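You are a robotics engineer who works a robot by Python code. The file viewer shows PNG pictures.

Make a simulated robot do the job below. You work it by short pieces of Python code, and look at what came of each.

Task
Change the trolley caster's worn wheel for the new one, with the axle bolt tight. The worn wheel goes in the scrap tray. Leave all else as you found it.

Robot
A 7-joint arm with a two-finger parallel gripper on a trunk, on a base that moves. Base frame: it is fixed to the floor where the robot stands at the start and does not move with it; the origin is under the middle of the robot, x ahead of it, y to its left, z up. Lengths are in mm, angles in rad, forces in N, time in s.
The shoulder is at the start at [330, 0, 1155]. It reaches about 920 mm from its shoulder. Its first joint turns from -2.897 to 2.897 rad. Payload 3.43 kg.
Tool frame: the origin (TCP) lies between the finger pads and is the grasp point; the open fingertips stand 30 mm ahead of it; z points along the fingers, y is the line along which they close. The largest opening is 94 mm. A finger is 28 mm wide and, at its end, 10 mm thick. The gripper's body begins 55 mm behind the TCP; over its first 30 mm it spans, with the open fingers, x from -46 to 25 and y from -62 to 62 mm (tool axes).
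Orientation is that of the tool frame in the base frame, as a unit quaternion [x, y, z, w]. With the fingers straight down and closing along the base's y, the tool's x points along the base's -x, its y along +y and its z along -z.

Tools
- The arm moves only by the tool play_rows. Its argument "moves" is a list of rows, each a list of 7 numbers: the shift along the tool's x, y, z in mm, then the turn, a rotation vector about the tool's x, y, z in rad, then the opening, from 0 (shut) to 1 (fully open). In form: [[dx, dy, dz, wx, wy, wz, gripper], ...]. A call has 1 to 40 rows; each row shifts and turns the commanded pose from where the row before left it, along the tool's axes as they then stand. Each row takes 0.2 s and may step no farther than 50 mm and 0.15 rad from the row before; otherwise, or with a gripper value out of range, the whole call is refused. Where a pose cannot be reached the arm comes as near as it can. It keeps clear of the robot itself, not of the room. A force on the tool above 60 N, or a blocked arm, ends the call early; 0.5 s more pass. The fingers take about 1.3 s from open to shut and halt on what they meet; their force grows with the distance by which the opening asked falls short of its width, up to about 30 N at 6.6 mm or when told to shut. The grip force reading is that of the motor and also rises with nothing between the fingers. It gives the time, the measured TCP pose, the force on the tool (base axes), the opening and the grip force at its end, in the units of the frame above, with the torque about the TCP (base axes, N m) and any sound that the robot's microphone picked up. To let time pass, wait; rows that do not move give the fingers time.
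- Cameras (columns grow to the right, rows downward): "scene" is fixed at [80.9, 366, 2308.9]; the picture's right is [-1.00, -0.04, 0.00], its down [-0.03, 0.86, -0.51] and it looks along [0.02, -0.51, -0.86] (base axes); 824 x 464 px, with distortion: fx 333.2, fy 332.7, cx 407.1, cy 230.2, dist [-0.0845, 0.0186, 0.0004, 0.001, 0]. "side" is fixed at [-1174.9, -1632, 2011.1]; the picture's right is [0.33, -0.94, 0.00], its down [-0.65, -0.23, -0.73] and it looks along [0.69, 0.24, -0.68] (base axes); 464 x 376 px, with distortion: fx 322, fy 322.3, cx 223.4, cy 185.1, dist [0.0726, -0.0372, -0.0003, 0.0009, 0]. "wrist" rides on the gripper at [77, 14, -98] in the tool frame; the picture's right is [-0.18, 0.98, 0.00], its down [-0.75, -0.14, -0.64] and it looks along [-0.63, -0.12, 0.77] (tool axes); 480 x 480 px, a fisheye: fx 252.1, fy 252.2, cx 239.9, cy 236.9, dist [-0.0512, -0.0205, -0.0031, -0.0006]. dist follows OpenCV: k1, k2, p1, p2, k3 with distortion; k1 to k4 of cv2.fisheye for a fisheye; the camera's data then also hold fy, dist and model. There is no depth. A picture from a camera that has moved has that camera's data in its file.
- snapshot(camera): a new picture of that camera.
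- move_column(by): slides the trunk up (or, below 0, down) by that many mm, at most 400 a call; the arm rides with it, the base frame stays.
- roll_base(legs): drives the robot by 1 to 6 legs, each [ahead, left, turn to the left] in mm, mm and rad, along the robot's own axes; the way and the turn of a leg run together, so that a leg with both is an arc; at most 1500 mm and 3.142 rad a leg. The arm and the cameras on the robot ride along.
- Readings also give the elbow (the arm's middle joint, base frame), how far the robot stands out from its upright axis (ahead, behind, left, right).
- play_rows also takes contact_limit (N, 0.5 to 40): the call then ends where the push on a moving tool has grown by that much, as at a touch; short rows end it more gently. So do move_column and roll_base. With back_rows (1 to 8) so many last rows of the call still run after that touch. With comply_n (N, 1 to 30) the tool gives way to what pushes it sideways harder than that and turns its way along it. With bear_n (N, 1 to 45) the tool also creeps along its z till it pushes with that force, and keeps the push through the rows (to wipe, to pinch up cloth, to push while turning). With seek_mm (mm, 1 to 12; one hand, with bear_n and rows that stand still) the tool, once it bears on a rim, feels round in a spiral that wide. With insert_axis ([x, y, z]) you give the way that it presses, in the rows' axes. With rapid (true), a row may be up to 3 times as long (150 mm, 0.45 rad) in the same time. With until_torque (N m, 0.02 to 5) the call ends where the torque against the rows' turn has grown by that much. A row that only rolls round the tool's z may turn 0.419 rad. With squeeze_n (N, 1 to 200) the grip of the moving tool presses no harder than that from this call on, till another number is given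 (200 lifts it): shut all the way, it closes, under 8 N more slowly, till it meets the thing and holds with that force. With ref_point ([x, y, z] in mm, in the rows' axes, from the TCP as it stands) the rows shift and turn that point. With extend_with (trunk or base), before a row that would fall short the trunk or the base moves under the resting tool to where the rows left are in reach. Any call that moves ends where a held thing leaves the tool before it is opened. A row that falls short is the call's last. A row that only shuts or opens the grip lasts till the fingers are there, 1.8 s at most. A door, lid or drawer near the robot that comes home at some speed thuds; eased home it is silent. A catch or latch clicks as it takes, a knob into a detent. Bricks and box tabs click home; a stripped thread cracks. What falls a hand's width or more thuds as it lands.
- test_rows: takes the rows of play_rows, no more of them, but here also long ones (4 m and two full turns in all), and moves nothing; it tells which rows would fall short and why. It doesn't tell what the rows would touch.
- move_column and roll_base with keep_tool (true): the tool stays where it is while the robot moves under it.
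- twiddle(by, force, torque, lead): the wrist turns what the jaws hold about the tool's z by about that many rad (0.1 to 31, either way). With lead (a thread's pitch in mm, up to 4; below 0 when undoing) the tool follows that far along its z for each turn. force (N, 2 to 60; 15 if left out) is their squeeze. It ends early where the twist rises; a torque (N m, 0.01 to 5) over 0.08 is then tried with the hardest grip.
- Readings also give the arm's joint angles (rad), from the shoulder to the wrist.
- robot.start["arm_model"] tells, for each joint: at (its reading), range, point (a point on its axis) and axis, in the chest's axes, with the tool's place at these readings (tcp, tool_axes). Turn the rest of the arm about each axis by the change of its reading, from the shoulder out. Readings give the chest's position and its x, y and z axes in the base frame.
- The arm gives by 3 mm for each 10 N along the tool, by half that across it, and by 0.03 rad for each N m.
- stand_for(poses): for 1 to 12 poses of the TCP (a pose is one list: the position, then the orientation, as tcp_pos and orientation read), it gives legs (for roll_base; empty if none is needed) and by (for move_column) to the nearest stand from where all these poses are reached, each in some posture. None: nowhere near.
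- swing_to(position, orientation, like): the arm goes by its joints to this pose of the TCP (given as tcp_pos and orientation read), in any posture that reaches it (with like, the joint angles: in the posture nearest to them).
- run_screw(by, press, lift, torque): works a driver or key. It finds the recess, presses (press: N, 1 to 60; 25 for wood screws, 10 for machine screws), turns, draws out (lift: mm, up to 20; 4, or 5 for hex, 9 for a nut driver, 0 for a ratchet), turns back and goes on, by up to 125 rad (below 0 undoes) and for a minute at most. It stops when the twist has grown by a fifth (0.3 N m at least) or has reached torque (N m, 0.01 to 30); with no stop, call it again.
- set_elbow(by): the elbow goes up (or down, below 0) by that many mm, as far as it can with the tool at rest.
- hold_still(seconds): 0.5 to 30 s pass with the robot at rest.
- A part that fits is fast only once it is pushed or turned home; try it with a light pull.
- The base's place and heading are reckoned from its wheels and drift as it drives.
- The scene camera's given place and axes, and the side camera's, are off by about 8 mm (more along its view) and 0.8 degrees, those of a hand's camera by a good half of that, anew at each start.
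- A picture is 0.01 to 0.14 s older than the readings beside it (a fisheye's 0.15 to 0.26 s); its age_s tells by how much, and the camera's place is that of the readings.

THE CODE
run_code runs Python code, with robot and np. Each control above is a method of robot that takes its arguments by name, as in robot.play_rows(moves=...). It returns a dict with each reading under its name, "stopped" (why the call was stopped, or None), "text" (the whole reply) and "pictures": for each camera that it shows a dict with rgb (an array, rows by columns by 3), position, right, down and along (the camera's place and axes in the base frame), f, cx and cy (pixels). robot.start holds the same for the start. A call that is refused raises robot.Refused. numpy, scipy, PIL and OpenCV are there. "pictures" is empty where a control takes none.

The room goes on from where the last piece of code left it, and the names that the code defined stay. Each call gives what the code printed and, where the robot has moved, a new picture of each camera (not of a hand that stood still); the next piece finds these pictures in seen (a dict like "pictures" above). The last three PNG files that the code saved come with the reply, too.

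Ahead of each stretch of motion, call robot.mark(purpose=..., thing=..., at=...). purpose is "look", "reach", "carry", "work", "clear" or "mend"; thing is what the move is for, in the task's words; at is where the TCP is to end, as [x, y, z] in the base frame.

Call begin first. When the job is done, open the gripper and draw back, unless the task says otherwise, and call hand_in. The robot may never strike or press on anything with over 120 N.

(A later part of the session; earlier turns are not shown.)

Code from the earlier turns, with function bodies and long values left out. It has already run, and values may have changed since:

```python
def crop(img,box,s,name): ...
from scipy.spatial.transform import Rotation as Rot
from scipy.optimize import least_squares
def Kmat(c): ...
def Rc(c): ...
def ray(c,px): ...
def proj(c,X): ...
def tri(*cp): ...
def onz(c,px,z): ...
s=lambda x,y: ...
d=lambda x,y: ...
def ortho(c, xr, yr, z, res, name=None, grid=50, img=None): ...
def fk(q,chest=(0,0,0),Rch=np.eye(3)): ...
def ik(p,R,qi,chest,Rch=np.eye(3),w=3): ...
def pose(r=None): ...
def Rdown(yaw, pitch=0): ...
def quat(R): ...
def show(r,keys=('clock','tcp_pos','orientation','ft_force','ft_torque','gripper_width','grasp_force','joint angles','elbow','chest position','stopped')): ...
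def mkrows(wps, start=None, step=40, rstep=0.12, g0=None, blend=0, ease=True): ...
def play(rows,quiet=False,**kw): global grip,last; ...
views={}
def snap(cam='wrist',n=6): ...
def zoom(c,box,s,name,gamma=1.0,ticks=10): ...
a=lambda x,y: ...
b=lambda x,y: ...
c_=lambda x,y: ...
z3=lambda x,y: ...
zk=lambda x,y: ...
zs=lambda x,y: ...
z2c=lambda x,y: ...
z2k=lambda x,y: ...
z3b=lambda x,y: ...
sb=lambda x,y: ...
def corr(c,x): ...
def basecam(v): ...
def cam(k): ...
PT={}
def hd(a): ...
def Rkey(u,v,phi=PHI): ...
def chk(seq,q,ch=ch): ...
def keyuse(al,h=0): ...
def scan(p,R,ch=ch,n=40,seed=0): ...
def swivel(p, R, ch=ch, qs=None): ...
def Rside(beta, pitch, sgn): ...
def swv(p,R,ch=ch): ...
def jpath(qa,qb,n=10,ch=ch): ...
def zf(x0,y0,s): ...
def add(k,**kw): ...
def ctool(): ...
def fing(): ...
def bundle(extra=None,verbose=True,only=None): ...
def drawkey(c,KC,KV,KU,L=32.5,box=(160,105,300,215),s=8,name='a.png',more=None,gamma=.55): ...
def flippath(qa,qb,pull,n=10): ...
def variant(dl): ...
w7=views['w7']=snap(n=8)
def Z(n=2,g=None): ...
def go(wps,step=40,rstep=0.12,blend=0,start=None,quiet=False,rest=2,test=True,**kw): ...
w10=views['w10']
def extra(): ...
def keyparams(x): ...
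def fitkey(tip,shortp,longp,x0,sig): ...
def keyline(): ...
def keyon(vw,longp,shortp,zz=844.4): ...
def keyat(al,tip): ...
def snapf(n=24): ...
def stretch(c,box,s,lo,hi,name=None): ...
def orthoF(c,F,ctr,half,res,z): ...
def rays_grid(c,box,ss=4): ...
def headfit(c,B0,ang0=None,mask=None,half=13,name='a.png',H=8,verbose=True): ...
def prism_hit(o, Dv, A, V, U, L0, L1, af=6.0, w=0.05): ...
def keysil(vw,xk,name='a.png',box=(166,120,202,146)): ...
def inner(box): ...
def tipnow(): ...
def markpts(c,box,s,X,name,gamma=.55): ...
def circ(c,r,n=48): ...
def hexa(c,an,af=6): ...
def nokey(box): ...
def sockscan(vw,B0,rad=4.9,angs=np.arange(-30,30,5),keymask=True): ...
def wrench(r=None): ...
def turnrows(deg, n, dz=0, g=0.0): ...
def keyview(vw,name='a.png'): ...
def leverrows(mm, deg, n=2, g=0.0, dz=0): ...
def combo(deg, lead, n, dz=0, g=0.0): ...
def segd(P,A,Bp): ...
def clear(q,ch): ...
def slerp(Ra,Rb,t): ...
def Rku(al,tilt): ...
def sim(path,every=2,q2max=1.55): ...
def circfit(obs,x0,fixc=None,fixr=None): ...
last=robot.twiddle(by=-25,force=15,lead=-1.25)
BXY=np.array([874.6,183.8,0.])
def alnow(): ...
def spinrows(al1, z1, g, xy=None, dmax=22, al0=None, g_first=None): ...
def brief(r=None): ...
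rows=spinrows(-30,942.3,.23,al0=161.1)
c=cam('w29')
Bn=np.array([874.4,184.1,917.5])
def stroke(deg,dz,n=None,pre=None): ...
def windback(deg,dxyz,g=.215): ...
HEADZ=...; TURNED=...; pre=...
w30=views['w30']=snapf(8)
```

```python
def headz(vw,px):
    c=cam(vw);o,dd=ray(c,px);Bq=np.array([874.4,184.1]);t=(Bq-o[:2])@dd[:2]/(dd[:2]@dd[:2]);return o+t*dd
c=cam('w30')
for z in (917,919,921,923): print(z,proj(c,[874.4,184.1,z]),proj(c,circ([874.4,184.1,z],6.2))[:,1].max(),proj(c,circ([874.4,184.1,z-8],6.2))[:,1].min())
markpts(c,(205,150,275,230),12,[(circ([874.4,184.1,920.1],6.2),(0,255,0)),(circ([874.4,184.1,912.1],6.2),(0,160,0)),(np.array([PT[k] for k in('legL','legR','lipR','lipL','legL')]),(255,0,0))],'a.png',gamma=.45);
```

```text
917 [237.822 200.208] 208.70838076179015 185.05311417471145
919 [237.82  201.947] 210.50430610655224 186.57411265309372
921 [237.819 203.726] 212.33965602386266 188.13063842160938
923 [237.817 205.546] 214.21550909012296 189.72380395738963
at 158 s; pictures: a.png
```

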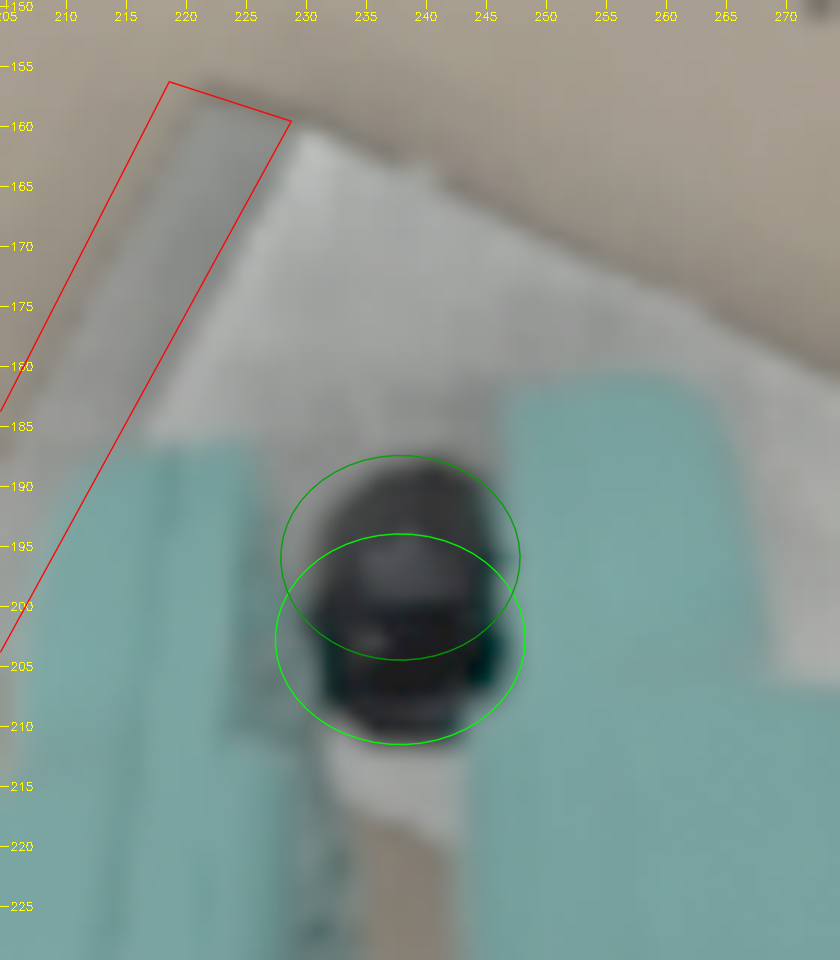

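```python
adj=np.array([.6,.7,-1.3])
for i in range(5):
    r=windback(150,adj+[0,0,-pre]);p0=pose()[0];print('  back',p0,r['ft_force'],r['gripper_width'],r['stopped']);adj=np.zeros(3)
    if r['stopped']: break
    pre=3.0
    r=stroke(150,0.52+pre);brief();HEADZ+=.52;TURNED+=2.62
    if r['stopped'] or r['mean force'][2]>-1.5 or r['gripper_width']<8: break
w31=views['w31']=snapf(8);print(HEADZ,TURNED)
markpts(cam('w31'),(205,150,275,230),12,[(circ([874.4,184.1,HEADZ],6.2),(0,255,0)),(circ([874.4,184.1,HEADZ-8],6.2),(0,160,0)),(np.array([PT[k] for k in('legL','legR','lipR','lipL','legL')]),(255,0,0))],'a.png',gamma=.45);
```

```text
back [876.8 182.9 942.8] [-0.5, -0.6, -0.5] 19.5 None
t 163.3 tcp [876.5, 183.2, 945.4] al 120 F [-0.39, 0.4, -2.69] T [0.05, 0.01, -0.01] w 10.8 g 17.3 q [-2.17  0.87  2.1   2.32  2.42  1.72 -2.37] elb z 1125.7  []
  back [876.4 183.4 943.5] [0.1, 0.2, 0.4] 19.9 None
t 168.8 tcp [874.3, 183.4, 947.8] al 120 F [-0.08, 0.25, 0.25] T [0.0, -0.01, -0.02] w 12.4 g 17.0 q [-2.15  0.88  2.1   2.32  2.4   1.72 -2.38] elb z 1129.4  []
921.1399999999999 29.940000000000005
at 169 s; pictures: scene, wrist, side, a.png
```

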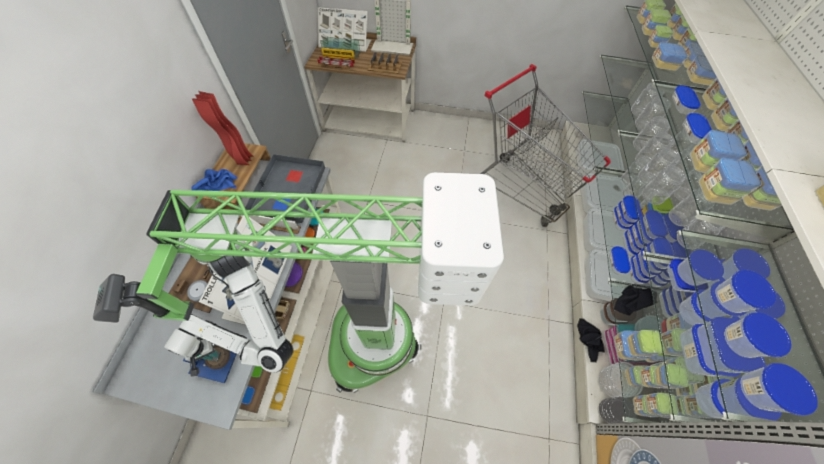

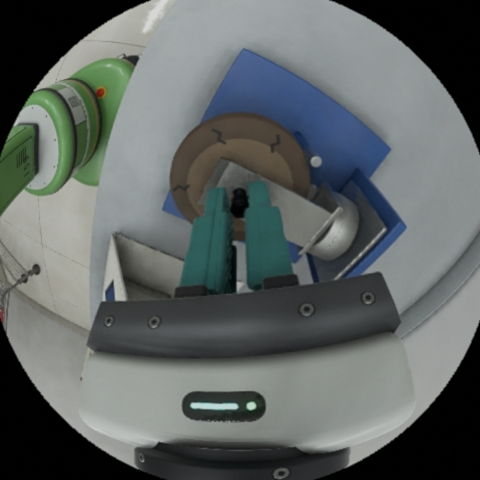

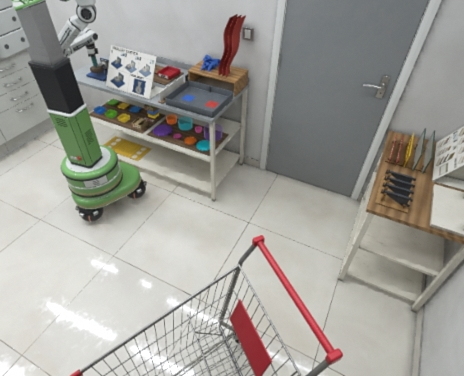

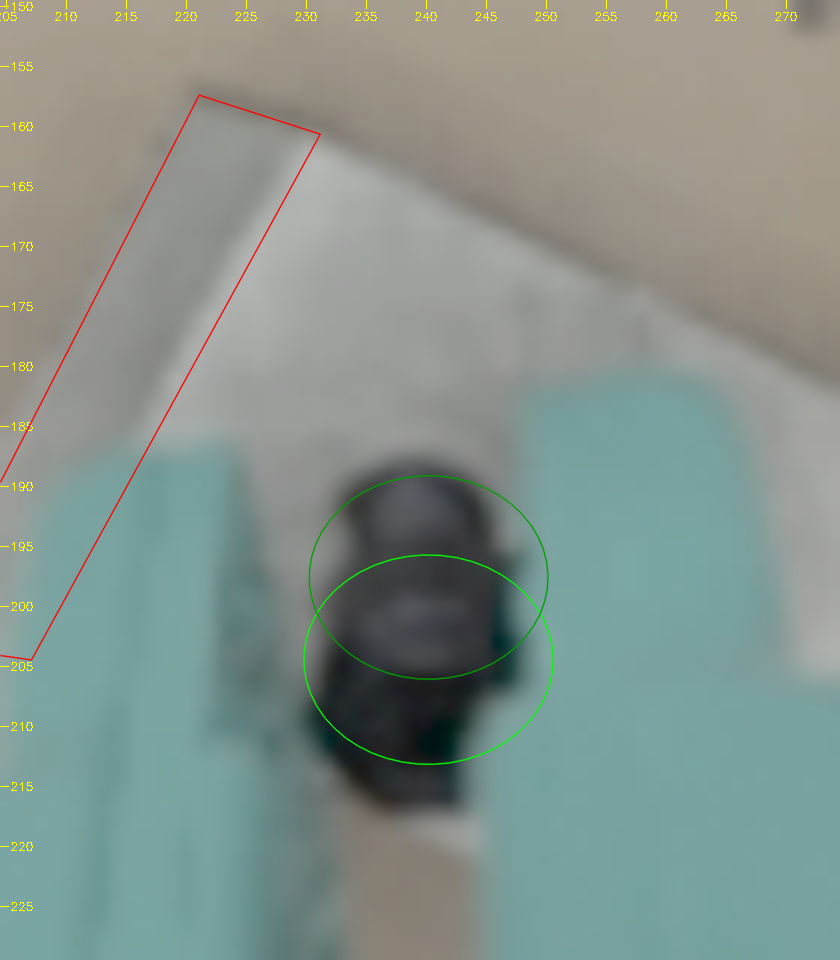

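```python
robot.mark(purpose='carry',thing='axle bolt to its rest block',at=[1193,-125,905])
p,R=pose();PULL0=p.copy()
r=go([(np.array([874.5,183.8,p[2]+58]),Rku(120,0),0.0)],step=5,rest=2,contact_limit=6,quiet=True);brief()
w32=views['w32']=snapf(16)
zoom(w32,(195,135,285,235),10,'a.png',gamma=.5);
```

```text
t 172.0 tcp [874.7, 183.4, 1005.7] al 120 F [0.05, -0.21, -0.57] T [-0.03, 0.02, -0.01] w 12.4 g 16.8 q [-2.08  1.02  2.    2.44  2.23  1.74 -2.51] elb z 1178.2  []
at 172 s; pictures: scene, wrist, side, a.png
```

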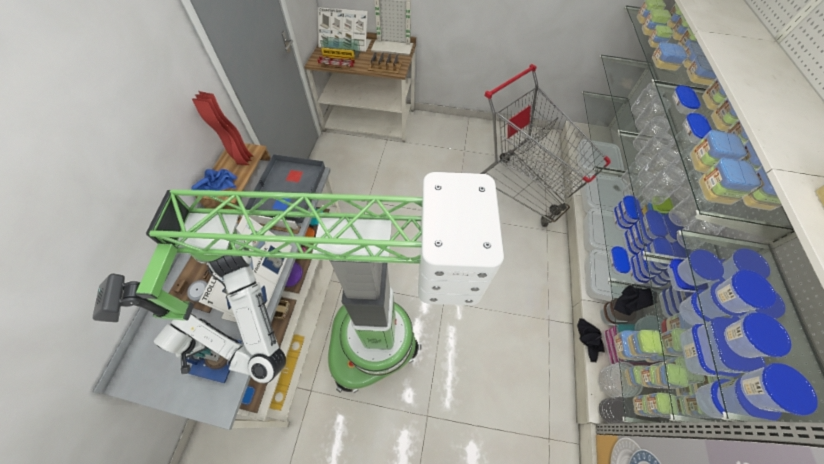

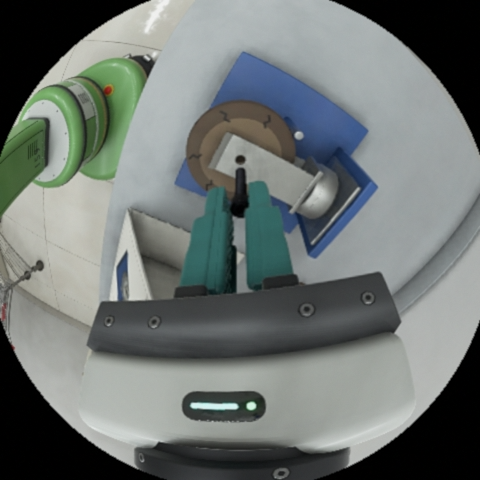

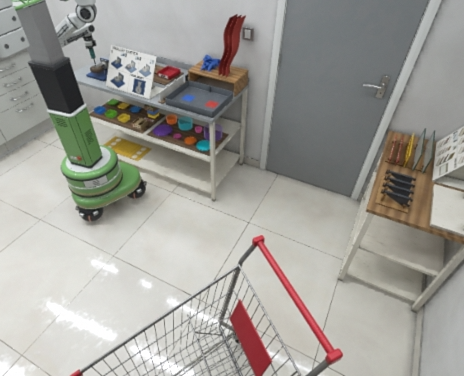

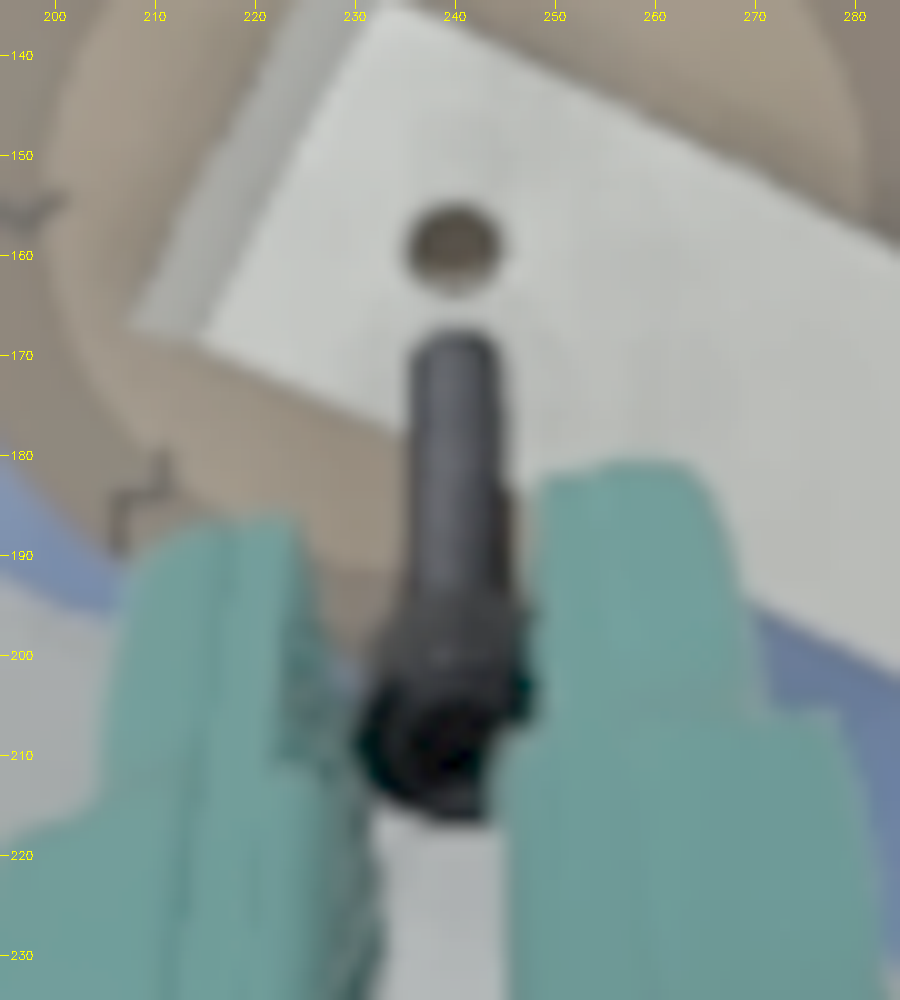

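```python
def onaxis(px,xy=(0,0)):
    o,dd=ray(ctool(),px);t=(np.array(xy)-o[:2])@dd[:2]/(dd[:2]@dd[:2]);return o+t*dd
ct=ctool()
for z in (68,72,76,80): print(z,proj(ct,[0,0,z]),proj(ct,circ([0,0,z],3.5))[:,1].min())
print('head',onaxis((239.7,208.5)),'tip',onaxis((240,171.2)))
print('fork hole',onz(cam('w32'),(239.8,159.0),907.5))
HOLE=PT['hole'].copy();BT=onaxis((240,171.2))[2]
Rh=Rku(50,0);ph=HOLE+[0,0,BT+12]
wps=[(np.array([930,185,1025.]),Rku(90,0)),(np.array([1090,90,1020.]),Rku(60,0)),(HOLE+[-8,12,BT+70],Rh),(ph,Rh)]
rows=mkrows(wps,step=36,rstep=.13,blend=1.6)+Z(3,0.0);t=robot.test_rows(moves=rows)['text'];print(len(rows),t);q=sim(mkrows.path,2)
```

```text
68 [240.199 175.009] 170.77789627619785
72 [240.192 172.727] 168.56275836465585
76 [240.184 170.533] 166.43303670080468
80 [240.177 168.42 ] 164.38424060158678
head [ 0.063 -0.351 22.851] tip [ 0.025 -0.14  74.768]
fork hole [874.145 183.314 907.5  ]
22 every row is in reach
0 [ 881.  184. 1008.] [-2.06  1.04  1.99  2.44  2.22  1.73 -2.47] 0.0 elb [ 544.  235. 1183.] wr [ 882.  183. 1213.] [303, 156, 114, 114, 188, 136]
2 [ 907.  184. 1017.] [-1.96  1.09  1.94  2.4   2.15  1.7  -2.28] 0.0 elb [ 572.  257. 1201.] wr [ 907.  184. 1222.] [300, 161, 116, 116, 189, 141]
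4 [ 943.  174. 1023.] [-1.82  1.13  1.89  2.35  2.1   1.67 -2.13] 0.0 elb [ 614.  273. 1214.] wr [ 943.  174. 1228.] [291, 160, 113, 112, 185, 137]
6 [ 996.  146. 1023.] [-1.62  1.14  1.84  2.27  2.07  1.65 -2.04] 0.0 elb [ 679.  278. 1219.] wr [ 996.  146. 1228.] [270, 154, 109, 107, 180, 132]
8 [1054.  110. 1021.] [-1.41  1.15  1.79  2.15  2.04  1.62 -1.94] 0.0 elb [ 750.  270. 1225.] wr [1054.  110. 1226.] [242, 151, 124, 124, 195, 149]
10 [1100.   63. 1018.] [-1.22  1.16  1.76  2.05  2.02  1.6  -1.9 ] 0.0 elb [ 810.  248. 1228.] wr [1100.   63. 1223.] [213, 144, 144, 147, 214, 172]
12 [1131.    3. 1013.] [-1.05  1.15  1.74  1.98  2.02  1.6  -1.93] 0.0 elb [ 861.  216. 1226.] wr [1131.    3. 1218.] [180, 132, 167, 172, 232, 197]
14 [1159.  -59. 1008.] [-0.86  1.15  1.7   1.88  2.01  1.58 -1.96] 0.0 elb [ 908.  175. 1226.] wr [1159.  -59. 1213.] [148, 124, 201, 208, 265, 234]
16 [1183. -108.  986.] [-0.71  1.13  1.7   1.74  2.03  1.53 -1.95] 0.0 elb [ 939.  133. 1221.] wr [1183. -108. 1191.] [120, 111, 228, 239, 295, 267]
18 [1193. -125.  945.] [-0.63  1.09  1.73  1.61  2.06  1.45 -1.92] 0.0 elb [ 946.  107. 1207.] wr [1193. -125. 1150.] [96, 92, 238, 251, 309, 288]
at 172 s; pictures: scene, wrist, side
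```

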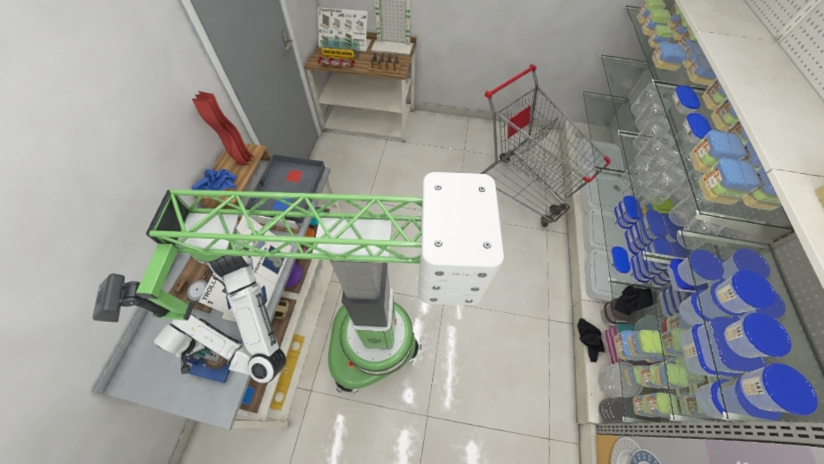

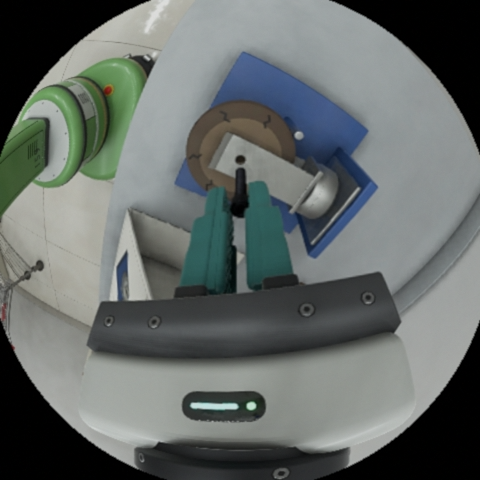

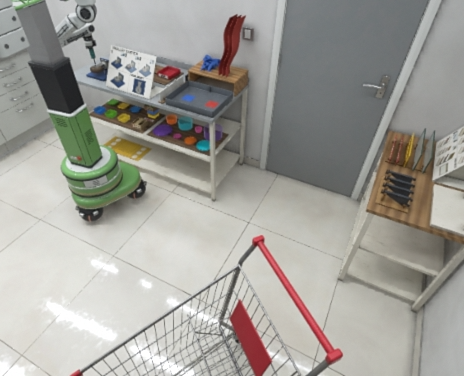

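```python
r=play(rows,quiet=True);brief();print(ph)
w33=views['w33']=snapf(16)
p,R=pose();tipw=p+R@[0,-.14,BT]
markpts(cam('w33'),(205,140,275,220),12,[(circ(HOLE,4.5),(0,255,0)),(circ(tipw,3.5),(255,0,0))],'a.png',gamma=.55);
```

```text
t 176.5 tcp [1194.2, -125.9, 945.5] al 50 F [0.24, -0.37, -0.34] T [-0.01, 0.01, -0.03] w 12.4 g 17.2 q [-0.63  1.06  1.69  1.61  2.09  1.48 -1.91] elb z 1197.7  []
[1192.774 -125.323  945.482]
at 177 s; pictures: scene, wrist, side, a.png
```

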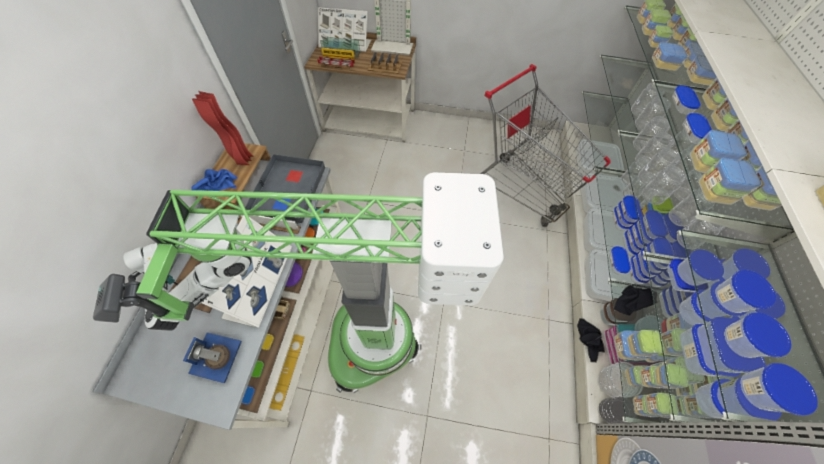

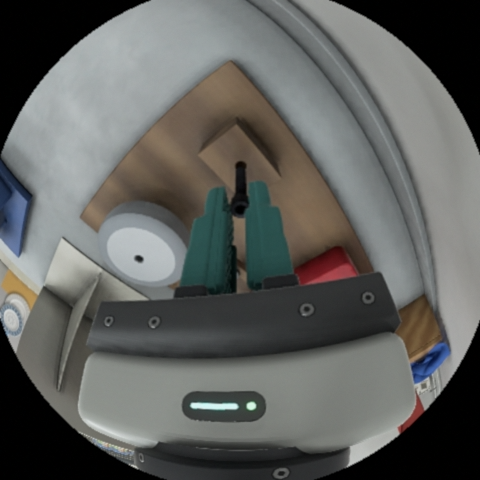

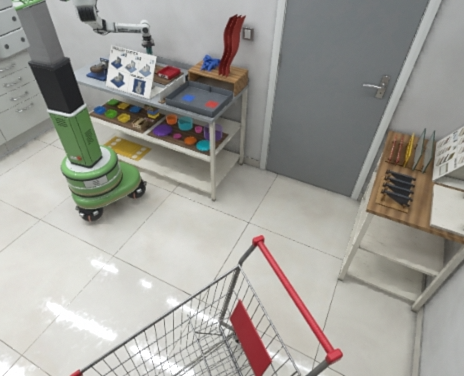

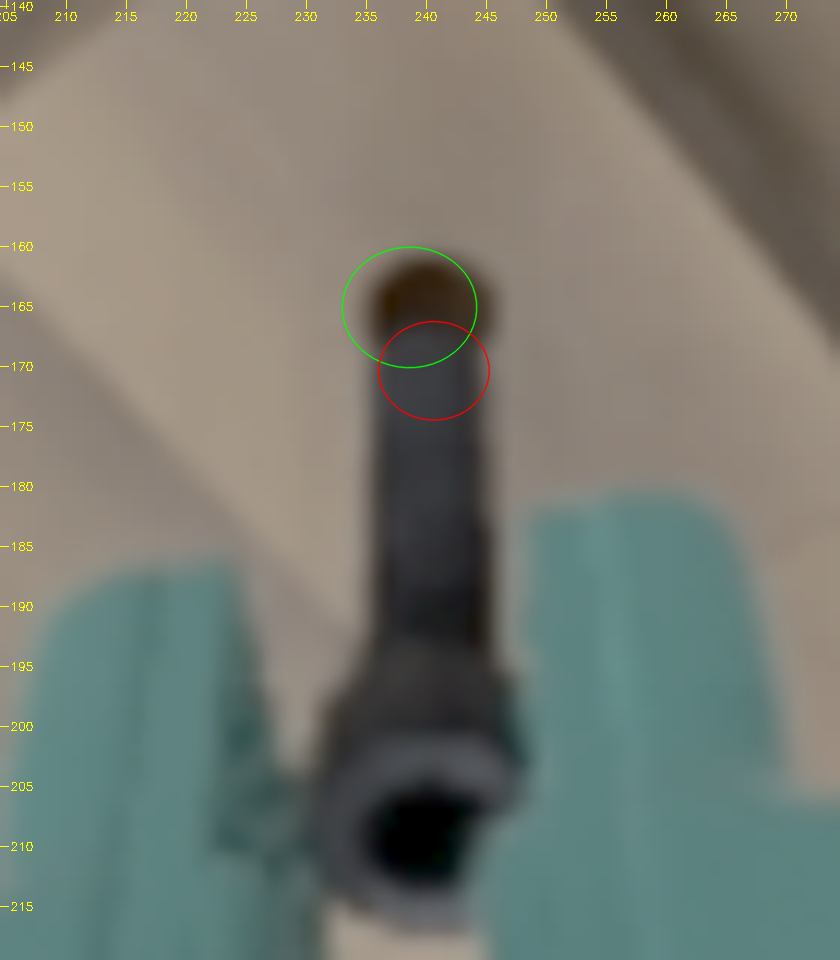

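```python
def intool(px,z):
    o,dd=ray(ctool(),px);return o+dd*(z-o[2])/dd[2]
p,R=pose();h=intool((240.6,165.7),p[2]-HOLE[2]);print(h)
dx,dy=h[0]-0.0,h[1]+0.14
rows=[[dx/2,dy/2,4,0,0,0,0],[dx/2,dy/2,4,0,0,0,0]]+[[0,0,2,0,0,0,0]]*4+[[0,0,4,0,0,0,0]]*5+[[0,0,2,0,0,0,0]]*5
r=play([[float(x) for x in r_] for r_ in rows],quiet=True,contact_limit=3.5);brief()
w34=views['w34']=snapf(8);zoom(w34,(195,135,285,235),9,'a.png',gamma=.5);print('tip z',pose()[0][2]-BT)
```

```text
[-0.669  0.235 86.785]
t 179.9 tcp [1193.7, -127.4, 906.9] al 50 F [0.6, 0.4, 2.3] T [-0.02, 0.0, -0.02] w 12.4 g 17.1 q [-0.6   1.02  1.73  1.53  2.12  1.41 -1.88] elb z 1179.5 stopped in row 15: the force on the tool changed by as much as was asked; the commanded pose now lies on the row's line, as far along as the tool got []
tip z 832.1321711641594
at 180 s; pictures: scene, wrist, side, a.png
```

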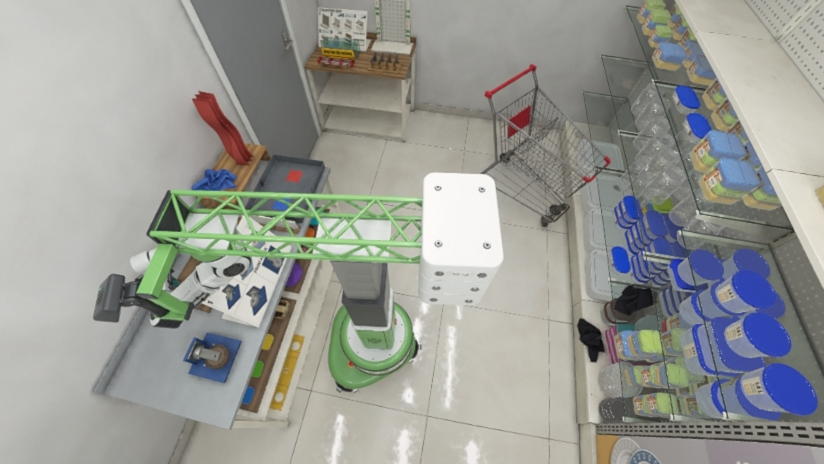

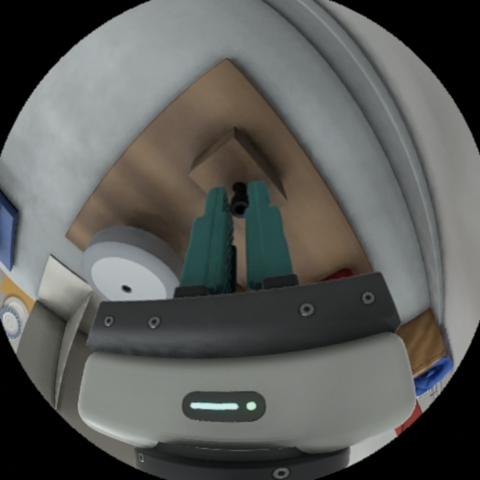

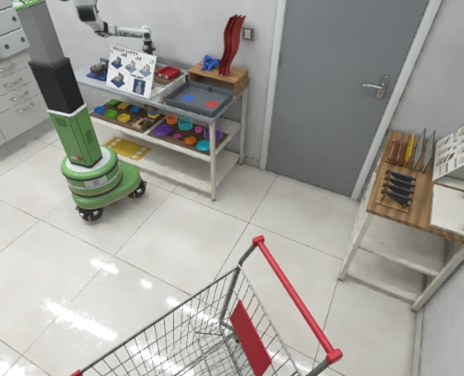

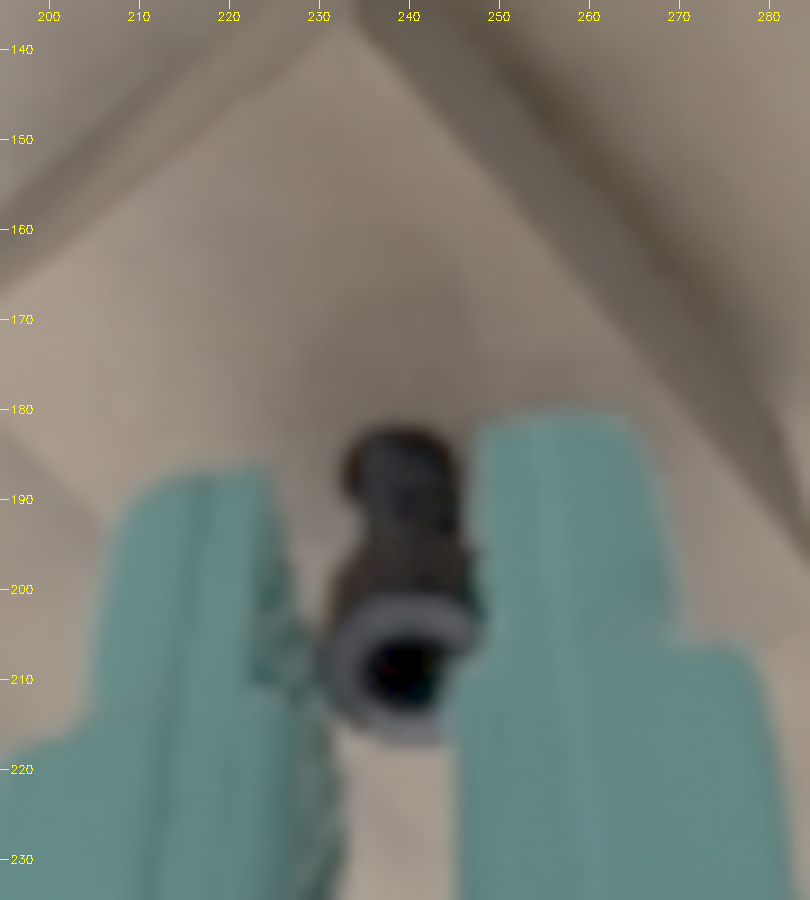

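```python
HOLEPOSE=pose()
robot.mark(purpose='clear',thing='axle bolt',at=[1194,-127,940])
r=play([[0,0,0,0,0,0,.25],[0,0,-8,0,0,0,.26],[0,0,-17,0,0,0,.3]]+Z(1,.3),quiet=True);brief()
w35=views['w35']=snapf(8)
zoom(w7,(340,70,480,260),5,'a.png',gamma=.7);zoom(w10,(305,110,480,300),5,'b.png',gamma=.7);zoom(w35,(195,135,285,235),6,'c.png',gamma=.6);
```

```text
t 181.5 tcp [1193.0, -126.0, 933.2] al 50 F [-0.1, -0.8, -0.2] T [-0.02, -0.01, 0.01] w 28.3 g 0.0 q [-0.62  1.05  1.7   1.59  2.1   1.46 -1.9 ] elb z 1194.9  []
at 182 s; pictures: scene, wrist, side, a.png, b.png, c.png
```

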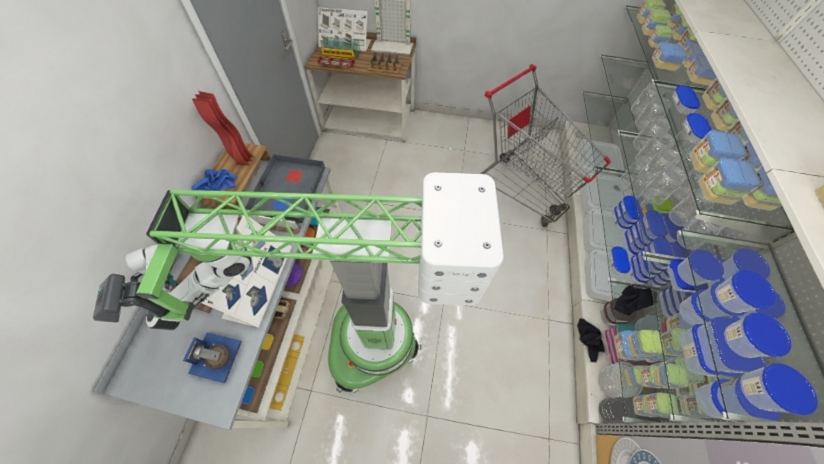

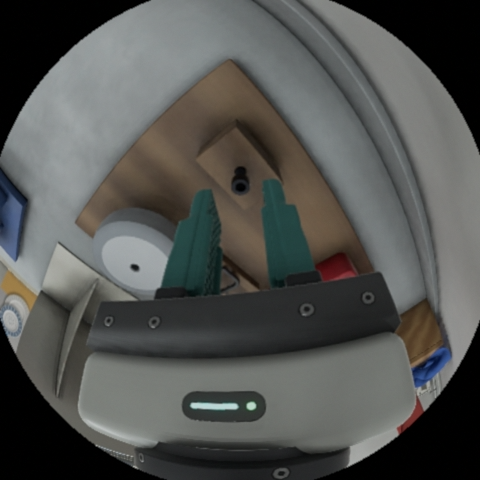

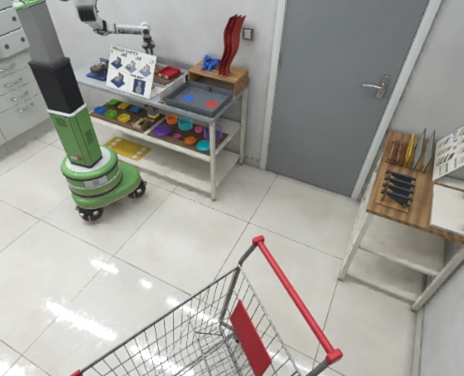

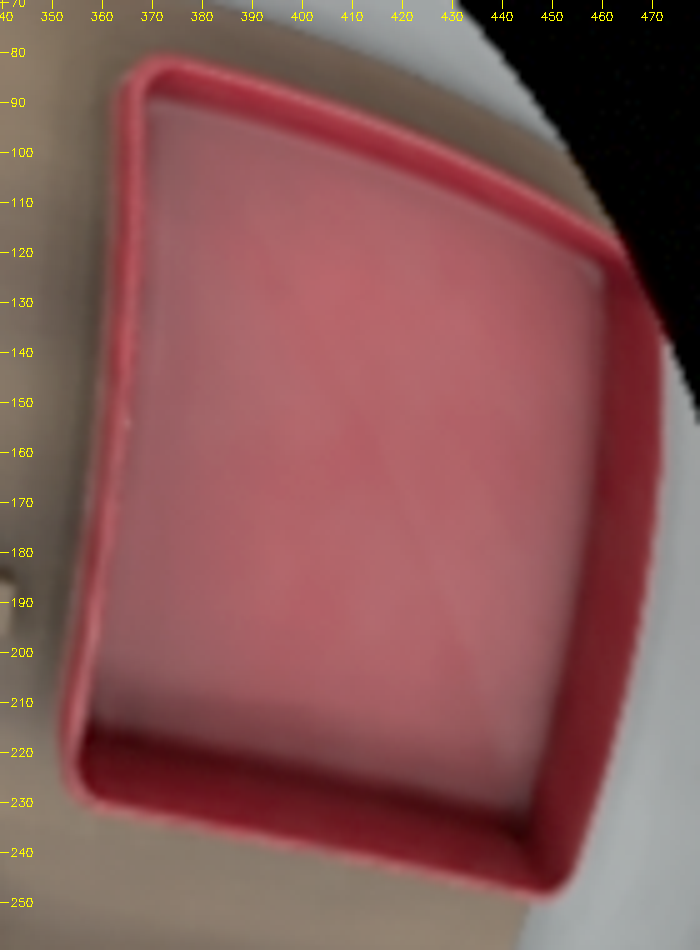

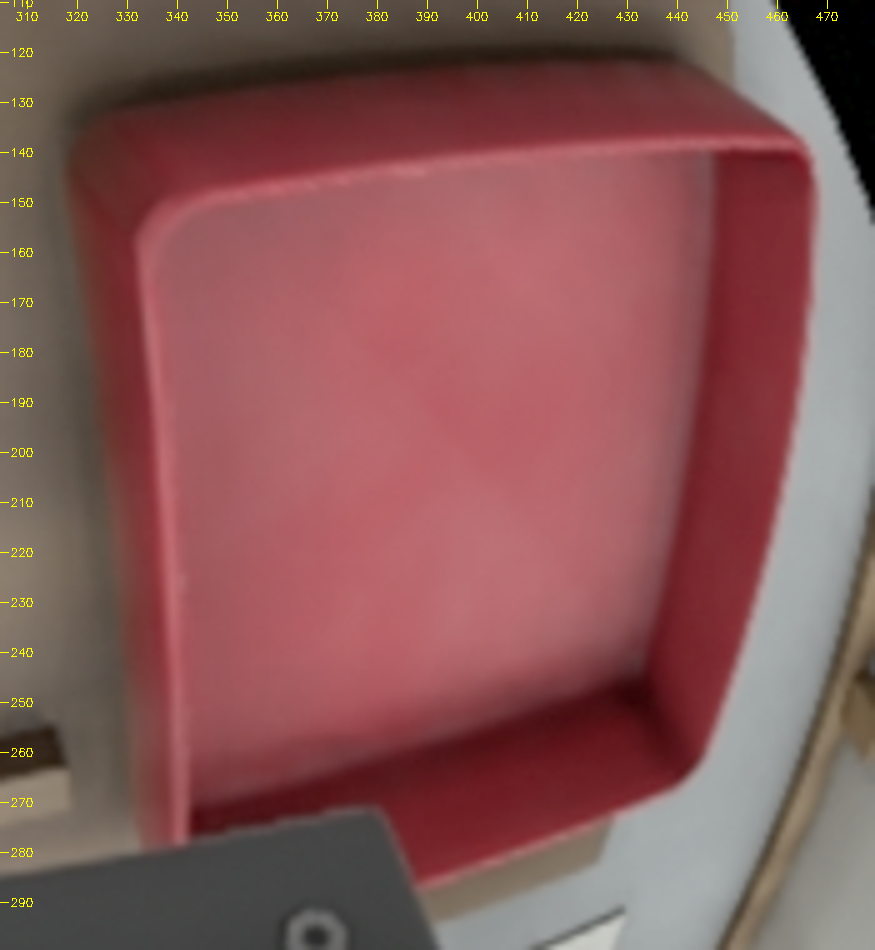

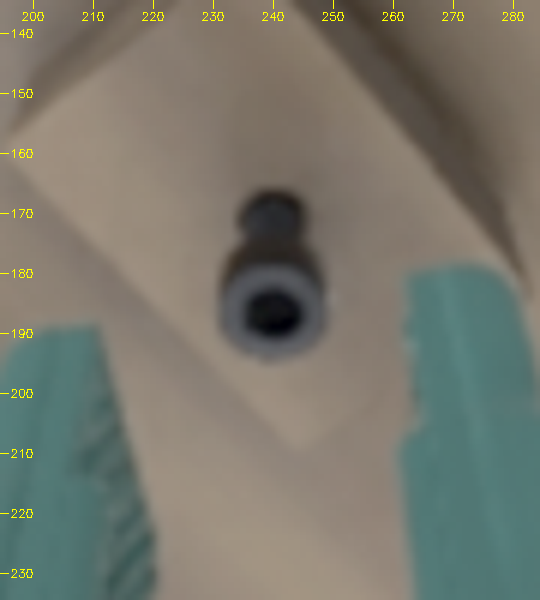

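```python
T7=zf(340,70,5);T10=zf(305,110,5)
E={'L':[('w7',T7(117,200)),('w7',T7(110,430)),('w7',T7(75,700)),('w10',T10(148,320)),('w10',T10(172,560)),('w10',T10(180,800)),('w3',z3(450,820)),('w3',z3(750,803))],
'R':[('w7',T7(660,430)),('w7',T7(640,620)),('w7',T7(595,810)),('w10',T10(812,280)),('w10',T10(785,500)),('w10',T10(730,690)),('w3',z3(470,1076)),('w3',z3(720,1063))],
'F':[('w7',T7(250,75)),('w7',T7(420,135)),('w7',T7(580,215)),('w10',T10(260,188)),('w10',T10(500,155)),('w10',T10(740,139)),('w3',z3(808,880)),('w3',z3(790,990))],
'N':[('w7',T7(150,820)),('w7',T7(330,856)),('w7',T7(500,891)),('w10',T10(450,875)),('w10',T10(640,803)),('w3',z3(383,880)),('w3',z3(403,1020))]}
def f(x):
    cx,cy,z,an,hl,hw=x;r=[]
    for k,(dv,h) in {'L':(hd(an+90),hw),'R':(hd(an-90),hw),'F':(hd(an),hl),'N':(hd(an+180),hl)}.items():
        for vw,p in E[k]: r.append((onz(cam(vw),p,z)-[cx,cy,z])@dv-h)
    return np.array(r)
r_=least_squares(f,[1100,-340,862,-11,72,62]);TRAY=r_.x;print(TRAY.round(1),r_.fun.std())
TC=np.array([TRAY[0],TRAY[1],0]);tu=hd(TRAY[3]);tv=hd(TRAY[3]+90)
for vw,p in [('w7',T7(600,350)),('w7',T7(540,760)),('w10',T10(710,250)),('w10',T10(665,580)),('w7',T7(300,770)),('w7',T7(300,130))]:
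    X=onz(cam(vw),p,831)-TC;print(vw,round(X@tu,1),round(X@tv,1))
WC=np.array([874.4,184.0,885.5]);FA=-7.8
for be in (-8,-18,-28):
    Rw=Rside(be,0,1);pw=WC-57*Rw[:,2]
    wps=[(np.array([1160,-90,1000.]),Rku(50,0),.4),(np.array([1040,170,1010.]),slerp(Rku(50,0),Rw,.3),.5),(np.array([820,230,990.]),slerp(Rku(50,0),Rw,.75),.5),(pw-60*Rw[:,2]+[0,0,10],Rw,.5),(pw,Rw,.5),(pw-85*hd(FA),Rw,.5)]
    rows=mkrows(wps,step=45,rstep=.13,blend=1);print(be,len(rows),robot.test_rows(moves=rows)['text'])
```

```text
[1102.5 -337.7  864.3  -10.8   74.2   66.6] 0.9920877145697787
w7 48.3 -66.1
w7 -55.4 -66.5
w10 34.6 -66.8
w10 -45.3 -66.6
w7 -71.7 3.9
w7 71.7 22.4
-8 22 every row is in reach
-18 22 every row is in reach
-28 21 every row is in reach
at 182 s; pictures: scene, wrist, side
```

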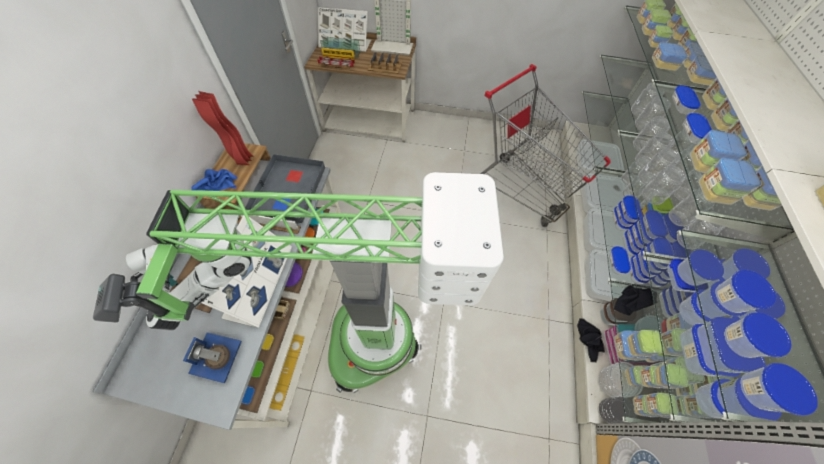

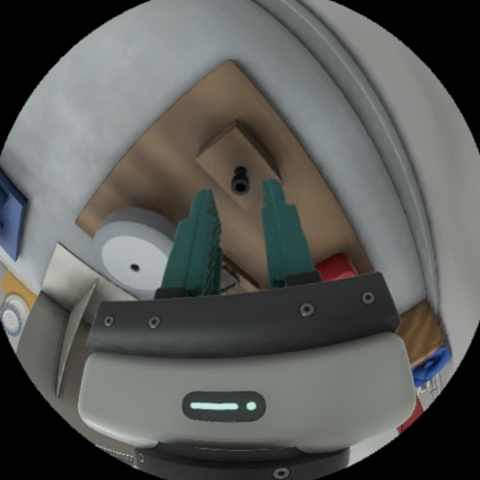

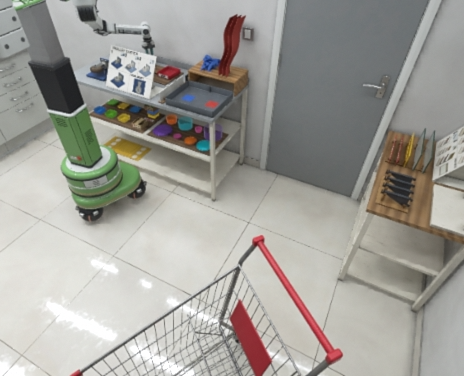

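```python
Rw=Rside(-10,0,1);pw=WC-56*Rw[:,2]
R0=pose()[1]
wps=[(np.array([1160,-80,990.]),R0,.45),(np.array([1050,170,1005.]),Rku(50,-12),.5),(np.array([830,235,985.]),slerp(Rku(50,-12),Rw,.6),.5),(pw-60*Rw[:,2]+[0,0,22],Rw,.5),(pw-48*Rw[:,2],Rw,.5)]
rows=mkrows(wps,step=45,rstep=.13,blend=1.5)+Z(3,.5);t=robot.test_rows(moves=rows)['text'];print(len(rows),t);q=sim(mkrows.path,2)
# lowest point of the hand against the bench and fixture
for p,R in mkrows.path[10:]:
    cs=np.array([p+R@[x,y,z] for x in(-46,25) for y in(-55,55) for z in(-55,-135)]+[p+R@[x,y,30] for x in(-14,14) for y in(-35,35)]);i=cs[:,2].argmin();print(p.round(),cs[i].round(),cs[8:][cs[8:,2].argmin()].round())
```

```text
24 every row is in reach
0 [1184. -113.  949.] [-0.69  1.07  1.71  1.67  2.09  1.49 -1.91] 0.0 elb [ 934.  120. 1197.] wr [1184. -113. 1154.] [94, 85, 227, 240, 298, 277]
2 [1148.  -51.  987.] [-0.92  1.1   1.74  1.91  2.07  1.54 -1.9 ] 0.0 elb [ 889.  184. 1208.] wr [1143.  -46. 1192.] [144, 107, 182, 193, 249, 223]
4 [1113.   27.  996.] [-1.19  1.13  1.8   2.05  2.09  1.49 -1.78] 0.0 elb [ 819.  238. 1213.] wr [1098.   40. 1201.] [197, 122, 137, 148, 211, 179]
6 [1077.  108. 1001.] [-1.44  1.16  1.84  2.1   2.06  1.41 -1.59] 0.0 elb [ 741.  273. 1222.] wr [1053.  128. 1204.] [245, 149, 129, 138, 207, 167]
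8 [1032.  167. 1002.] [-1.7   1.16  1.88  2.17  2.06  1.28 -1.42] 0.0 elb [ 652.  281. 1221.] wr [ 985.  199. 1199.] [280, 173, 138, 145, 212, 172]
10 [971. 193. 998.] [-2.05  1.11  1.99  2.27  2.09  1.08 -1.25] 0.0 elb [ 541.  250. 1204.] wr [ 884.  239. 1178.] [307, 187, 145, 145, 211, 170]
12 [907. 212. 992.] [-2.38  1.12  2.09  2.29  1.93  0.84 -0.96] 0.0 elb [ 448.  192. 1201.] wr [ 779.  267. 1143.] [311, 229, 176, 155, 232, 169]
14 [847. 227. 982.] [-2.65  1.08  2.1   2.21  1.51  0.77 -0.48] 0.0 elb [ 396.  122. 1188.] wr [ 685.  284. 1096.] [311, 270, 208, 172, 259, 169]
16 [805. 224. 957.] [-2.86  0.97  2.11  2.03  1.13  0.88 -0.05] 0.0 elb [ 388.   57. 1154.] wr [ 620.  277. 1027.] [311, 274, 210, 171, 263, 162]
18 [777. 211. 921.] [-2.86  0.96  2.2   1.76  0.66  0.96  0.4 ] 0.0 elb [ 390.   54. 1150.] wr [579. 254. 946.] [311, 250, 189, 154, 245, 148]
20 [772. 202. 886.] [-2.85  0.87  2.23  1.54  0.52  1.09  0.58] 0.0 elb [ 413.   50. 1123.] wr [570. 238. 886.] [309, 225, 165, 136, 225, 138]
[971. 193. 998.] [951. 193. 954.] [951. 193. 954.]
[939. 203. 995.] [924. 200. 949.] [924. 200. 949.]
[907. 212. 992.] [897. 206. 945.] [897. 206. 945.]
[875. 222. 989.] [871. 213. 942.] [871. 213. 942.]
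[847. 227. 982.] [848. 216. 936.] [848. 216. 936.]
[823. 228. 972.] [830. 215. 926.] [830. 215. 926.]
[805. 224. 957.] [817. 209. 913.] [817. 209. 913.]
[790. 217. 940.] [715. 191. 897.] [807. 200. 899.]
[777. 211. 921.] [708. 180. 872.] [800. 193. 883.]
[766. 204. 902.] [703. 169. 848.] [792. 185. 867.]
[772. 202. 886.] [710. 166. 831.] [799. 183. 851.]
at 182 s; pictures: scene, wrist, side
```

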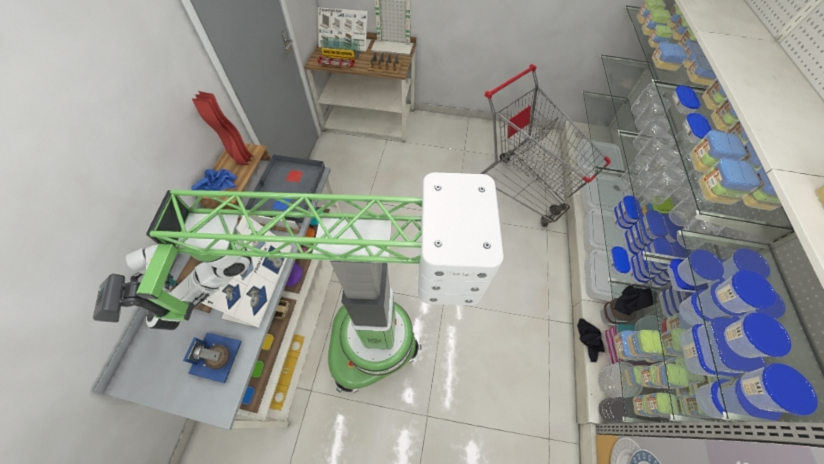

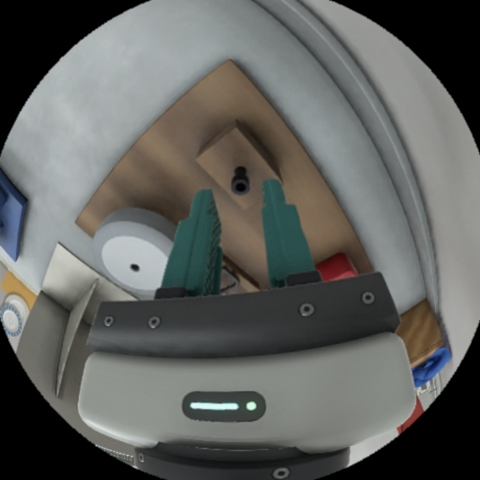

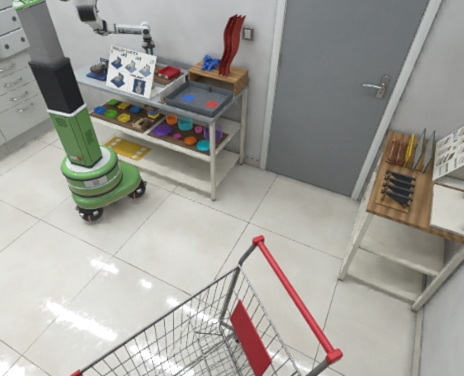

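```python
Rw=Rside(-18,0,1);pw=WC-58*Rw[:,2]
wps=[(np.array([1160,-80,990.]),R0,.45),(np.array([1050,170,1008.]),Rku(50,-12),.5),(np.array([830,245,990.]),slerp(Rku(50,-12),Rw,.6),.5),(pw-58*Rw[:,2]+[0,0,22],Rw,.5),(pw-45*Rw[:,2],Rw,.5)]
robot.mark(purpose='reach',thing='worn wheel',at=[float(x) for x in pw.round()])
r=go(wps,step=45,rstep=.13,blend=1.5,rest=3);print(pw-45*Rw[:,2])
w36=views['w36']=snapf(16)
zoom(w36,(150,50,330,260),5,'a.png',gamma=.65);
```

```text
clock: 186.4
tcp_pos: [778.2, 215.4, 883.9]
orientation: [0.572, 0.414, 0.417, 0.572]
ft_force: [0.4, 0.5, -0.1]
mean force: [-0.02, 0.11, -0.03]
ft_torque: [-0.02, 0.0, 0.01]
gripper_width: 46.5
grasp_force: 0.0
joint angles: [-2.765, 0.789, 2.084, 1.443, 0.66, 1.265, 0.476]
elbow: [434.6, 64.5, 1107.6]
joints allow a turn about the tool's z of: [2.618, -4.014]
trunk travel left (down, up): [-577.0, 33.0]
robot x, y, heading: [328.7, -59.6, 0.005]
stands out: [556.0, 450.0, 419.0, 312.0]
chest position: [661.1, -55.2, 1382.6]
chest axes: [[1.0, 0.0082, 0.0], [-0.0082, 1.0, -0.0001], [0.0, 0.0001, 1.0]]
[776.441 215.829 885.5  ]
at 186 s; pictures: scene, wrist, side, a.png
```

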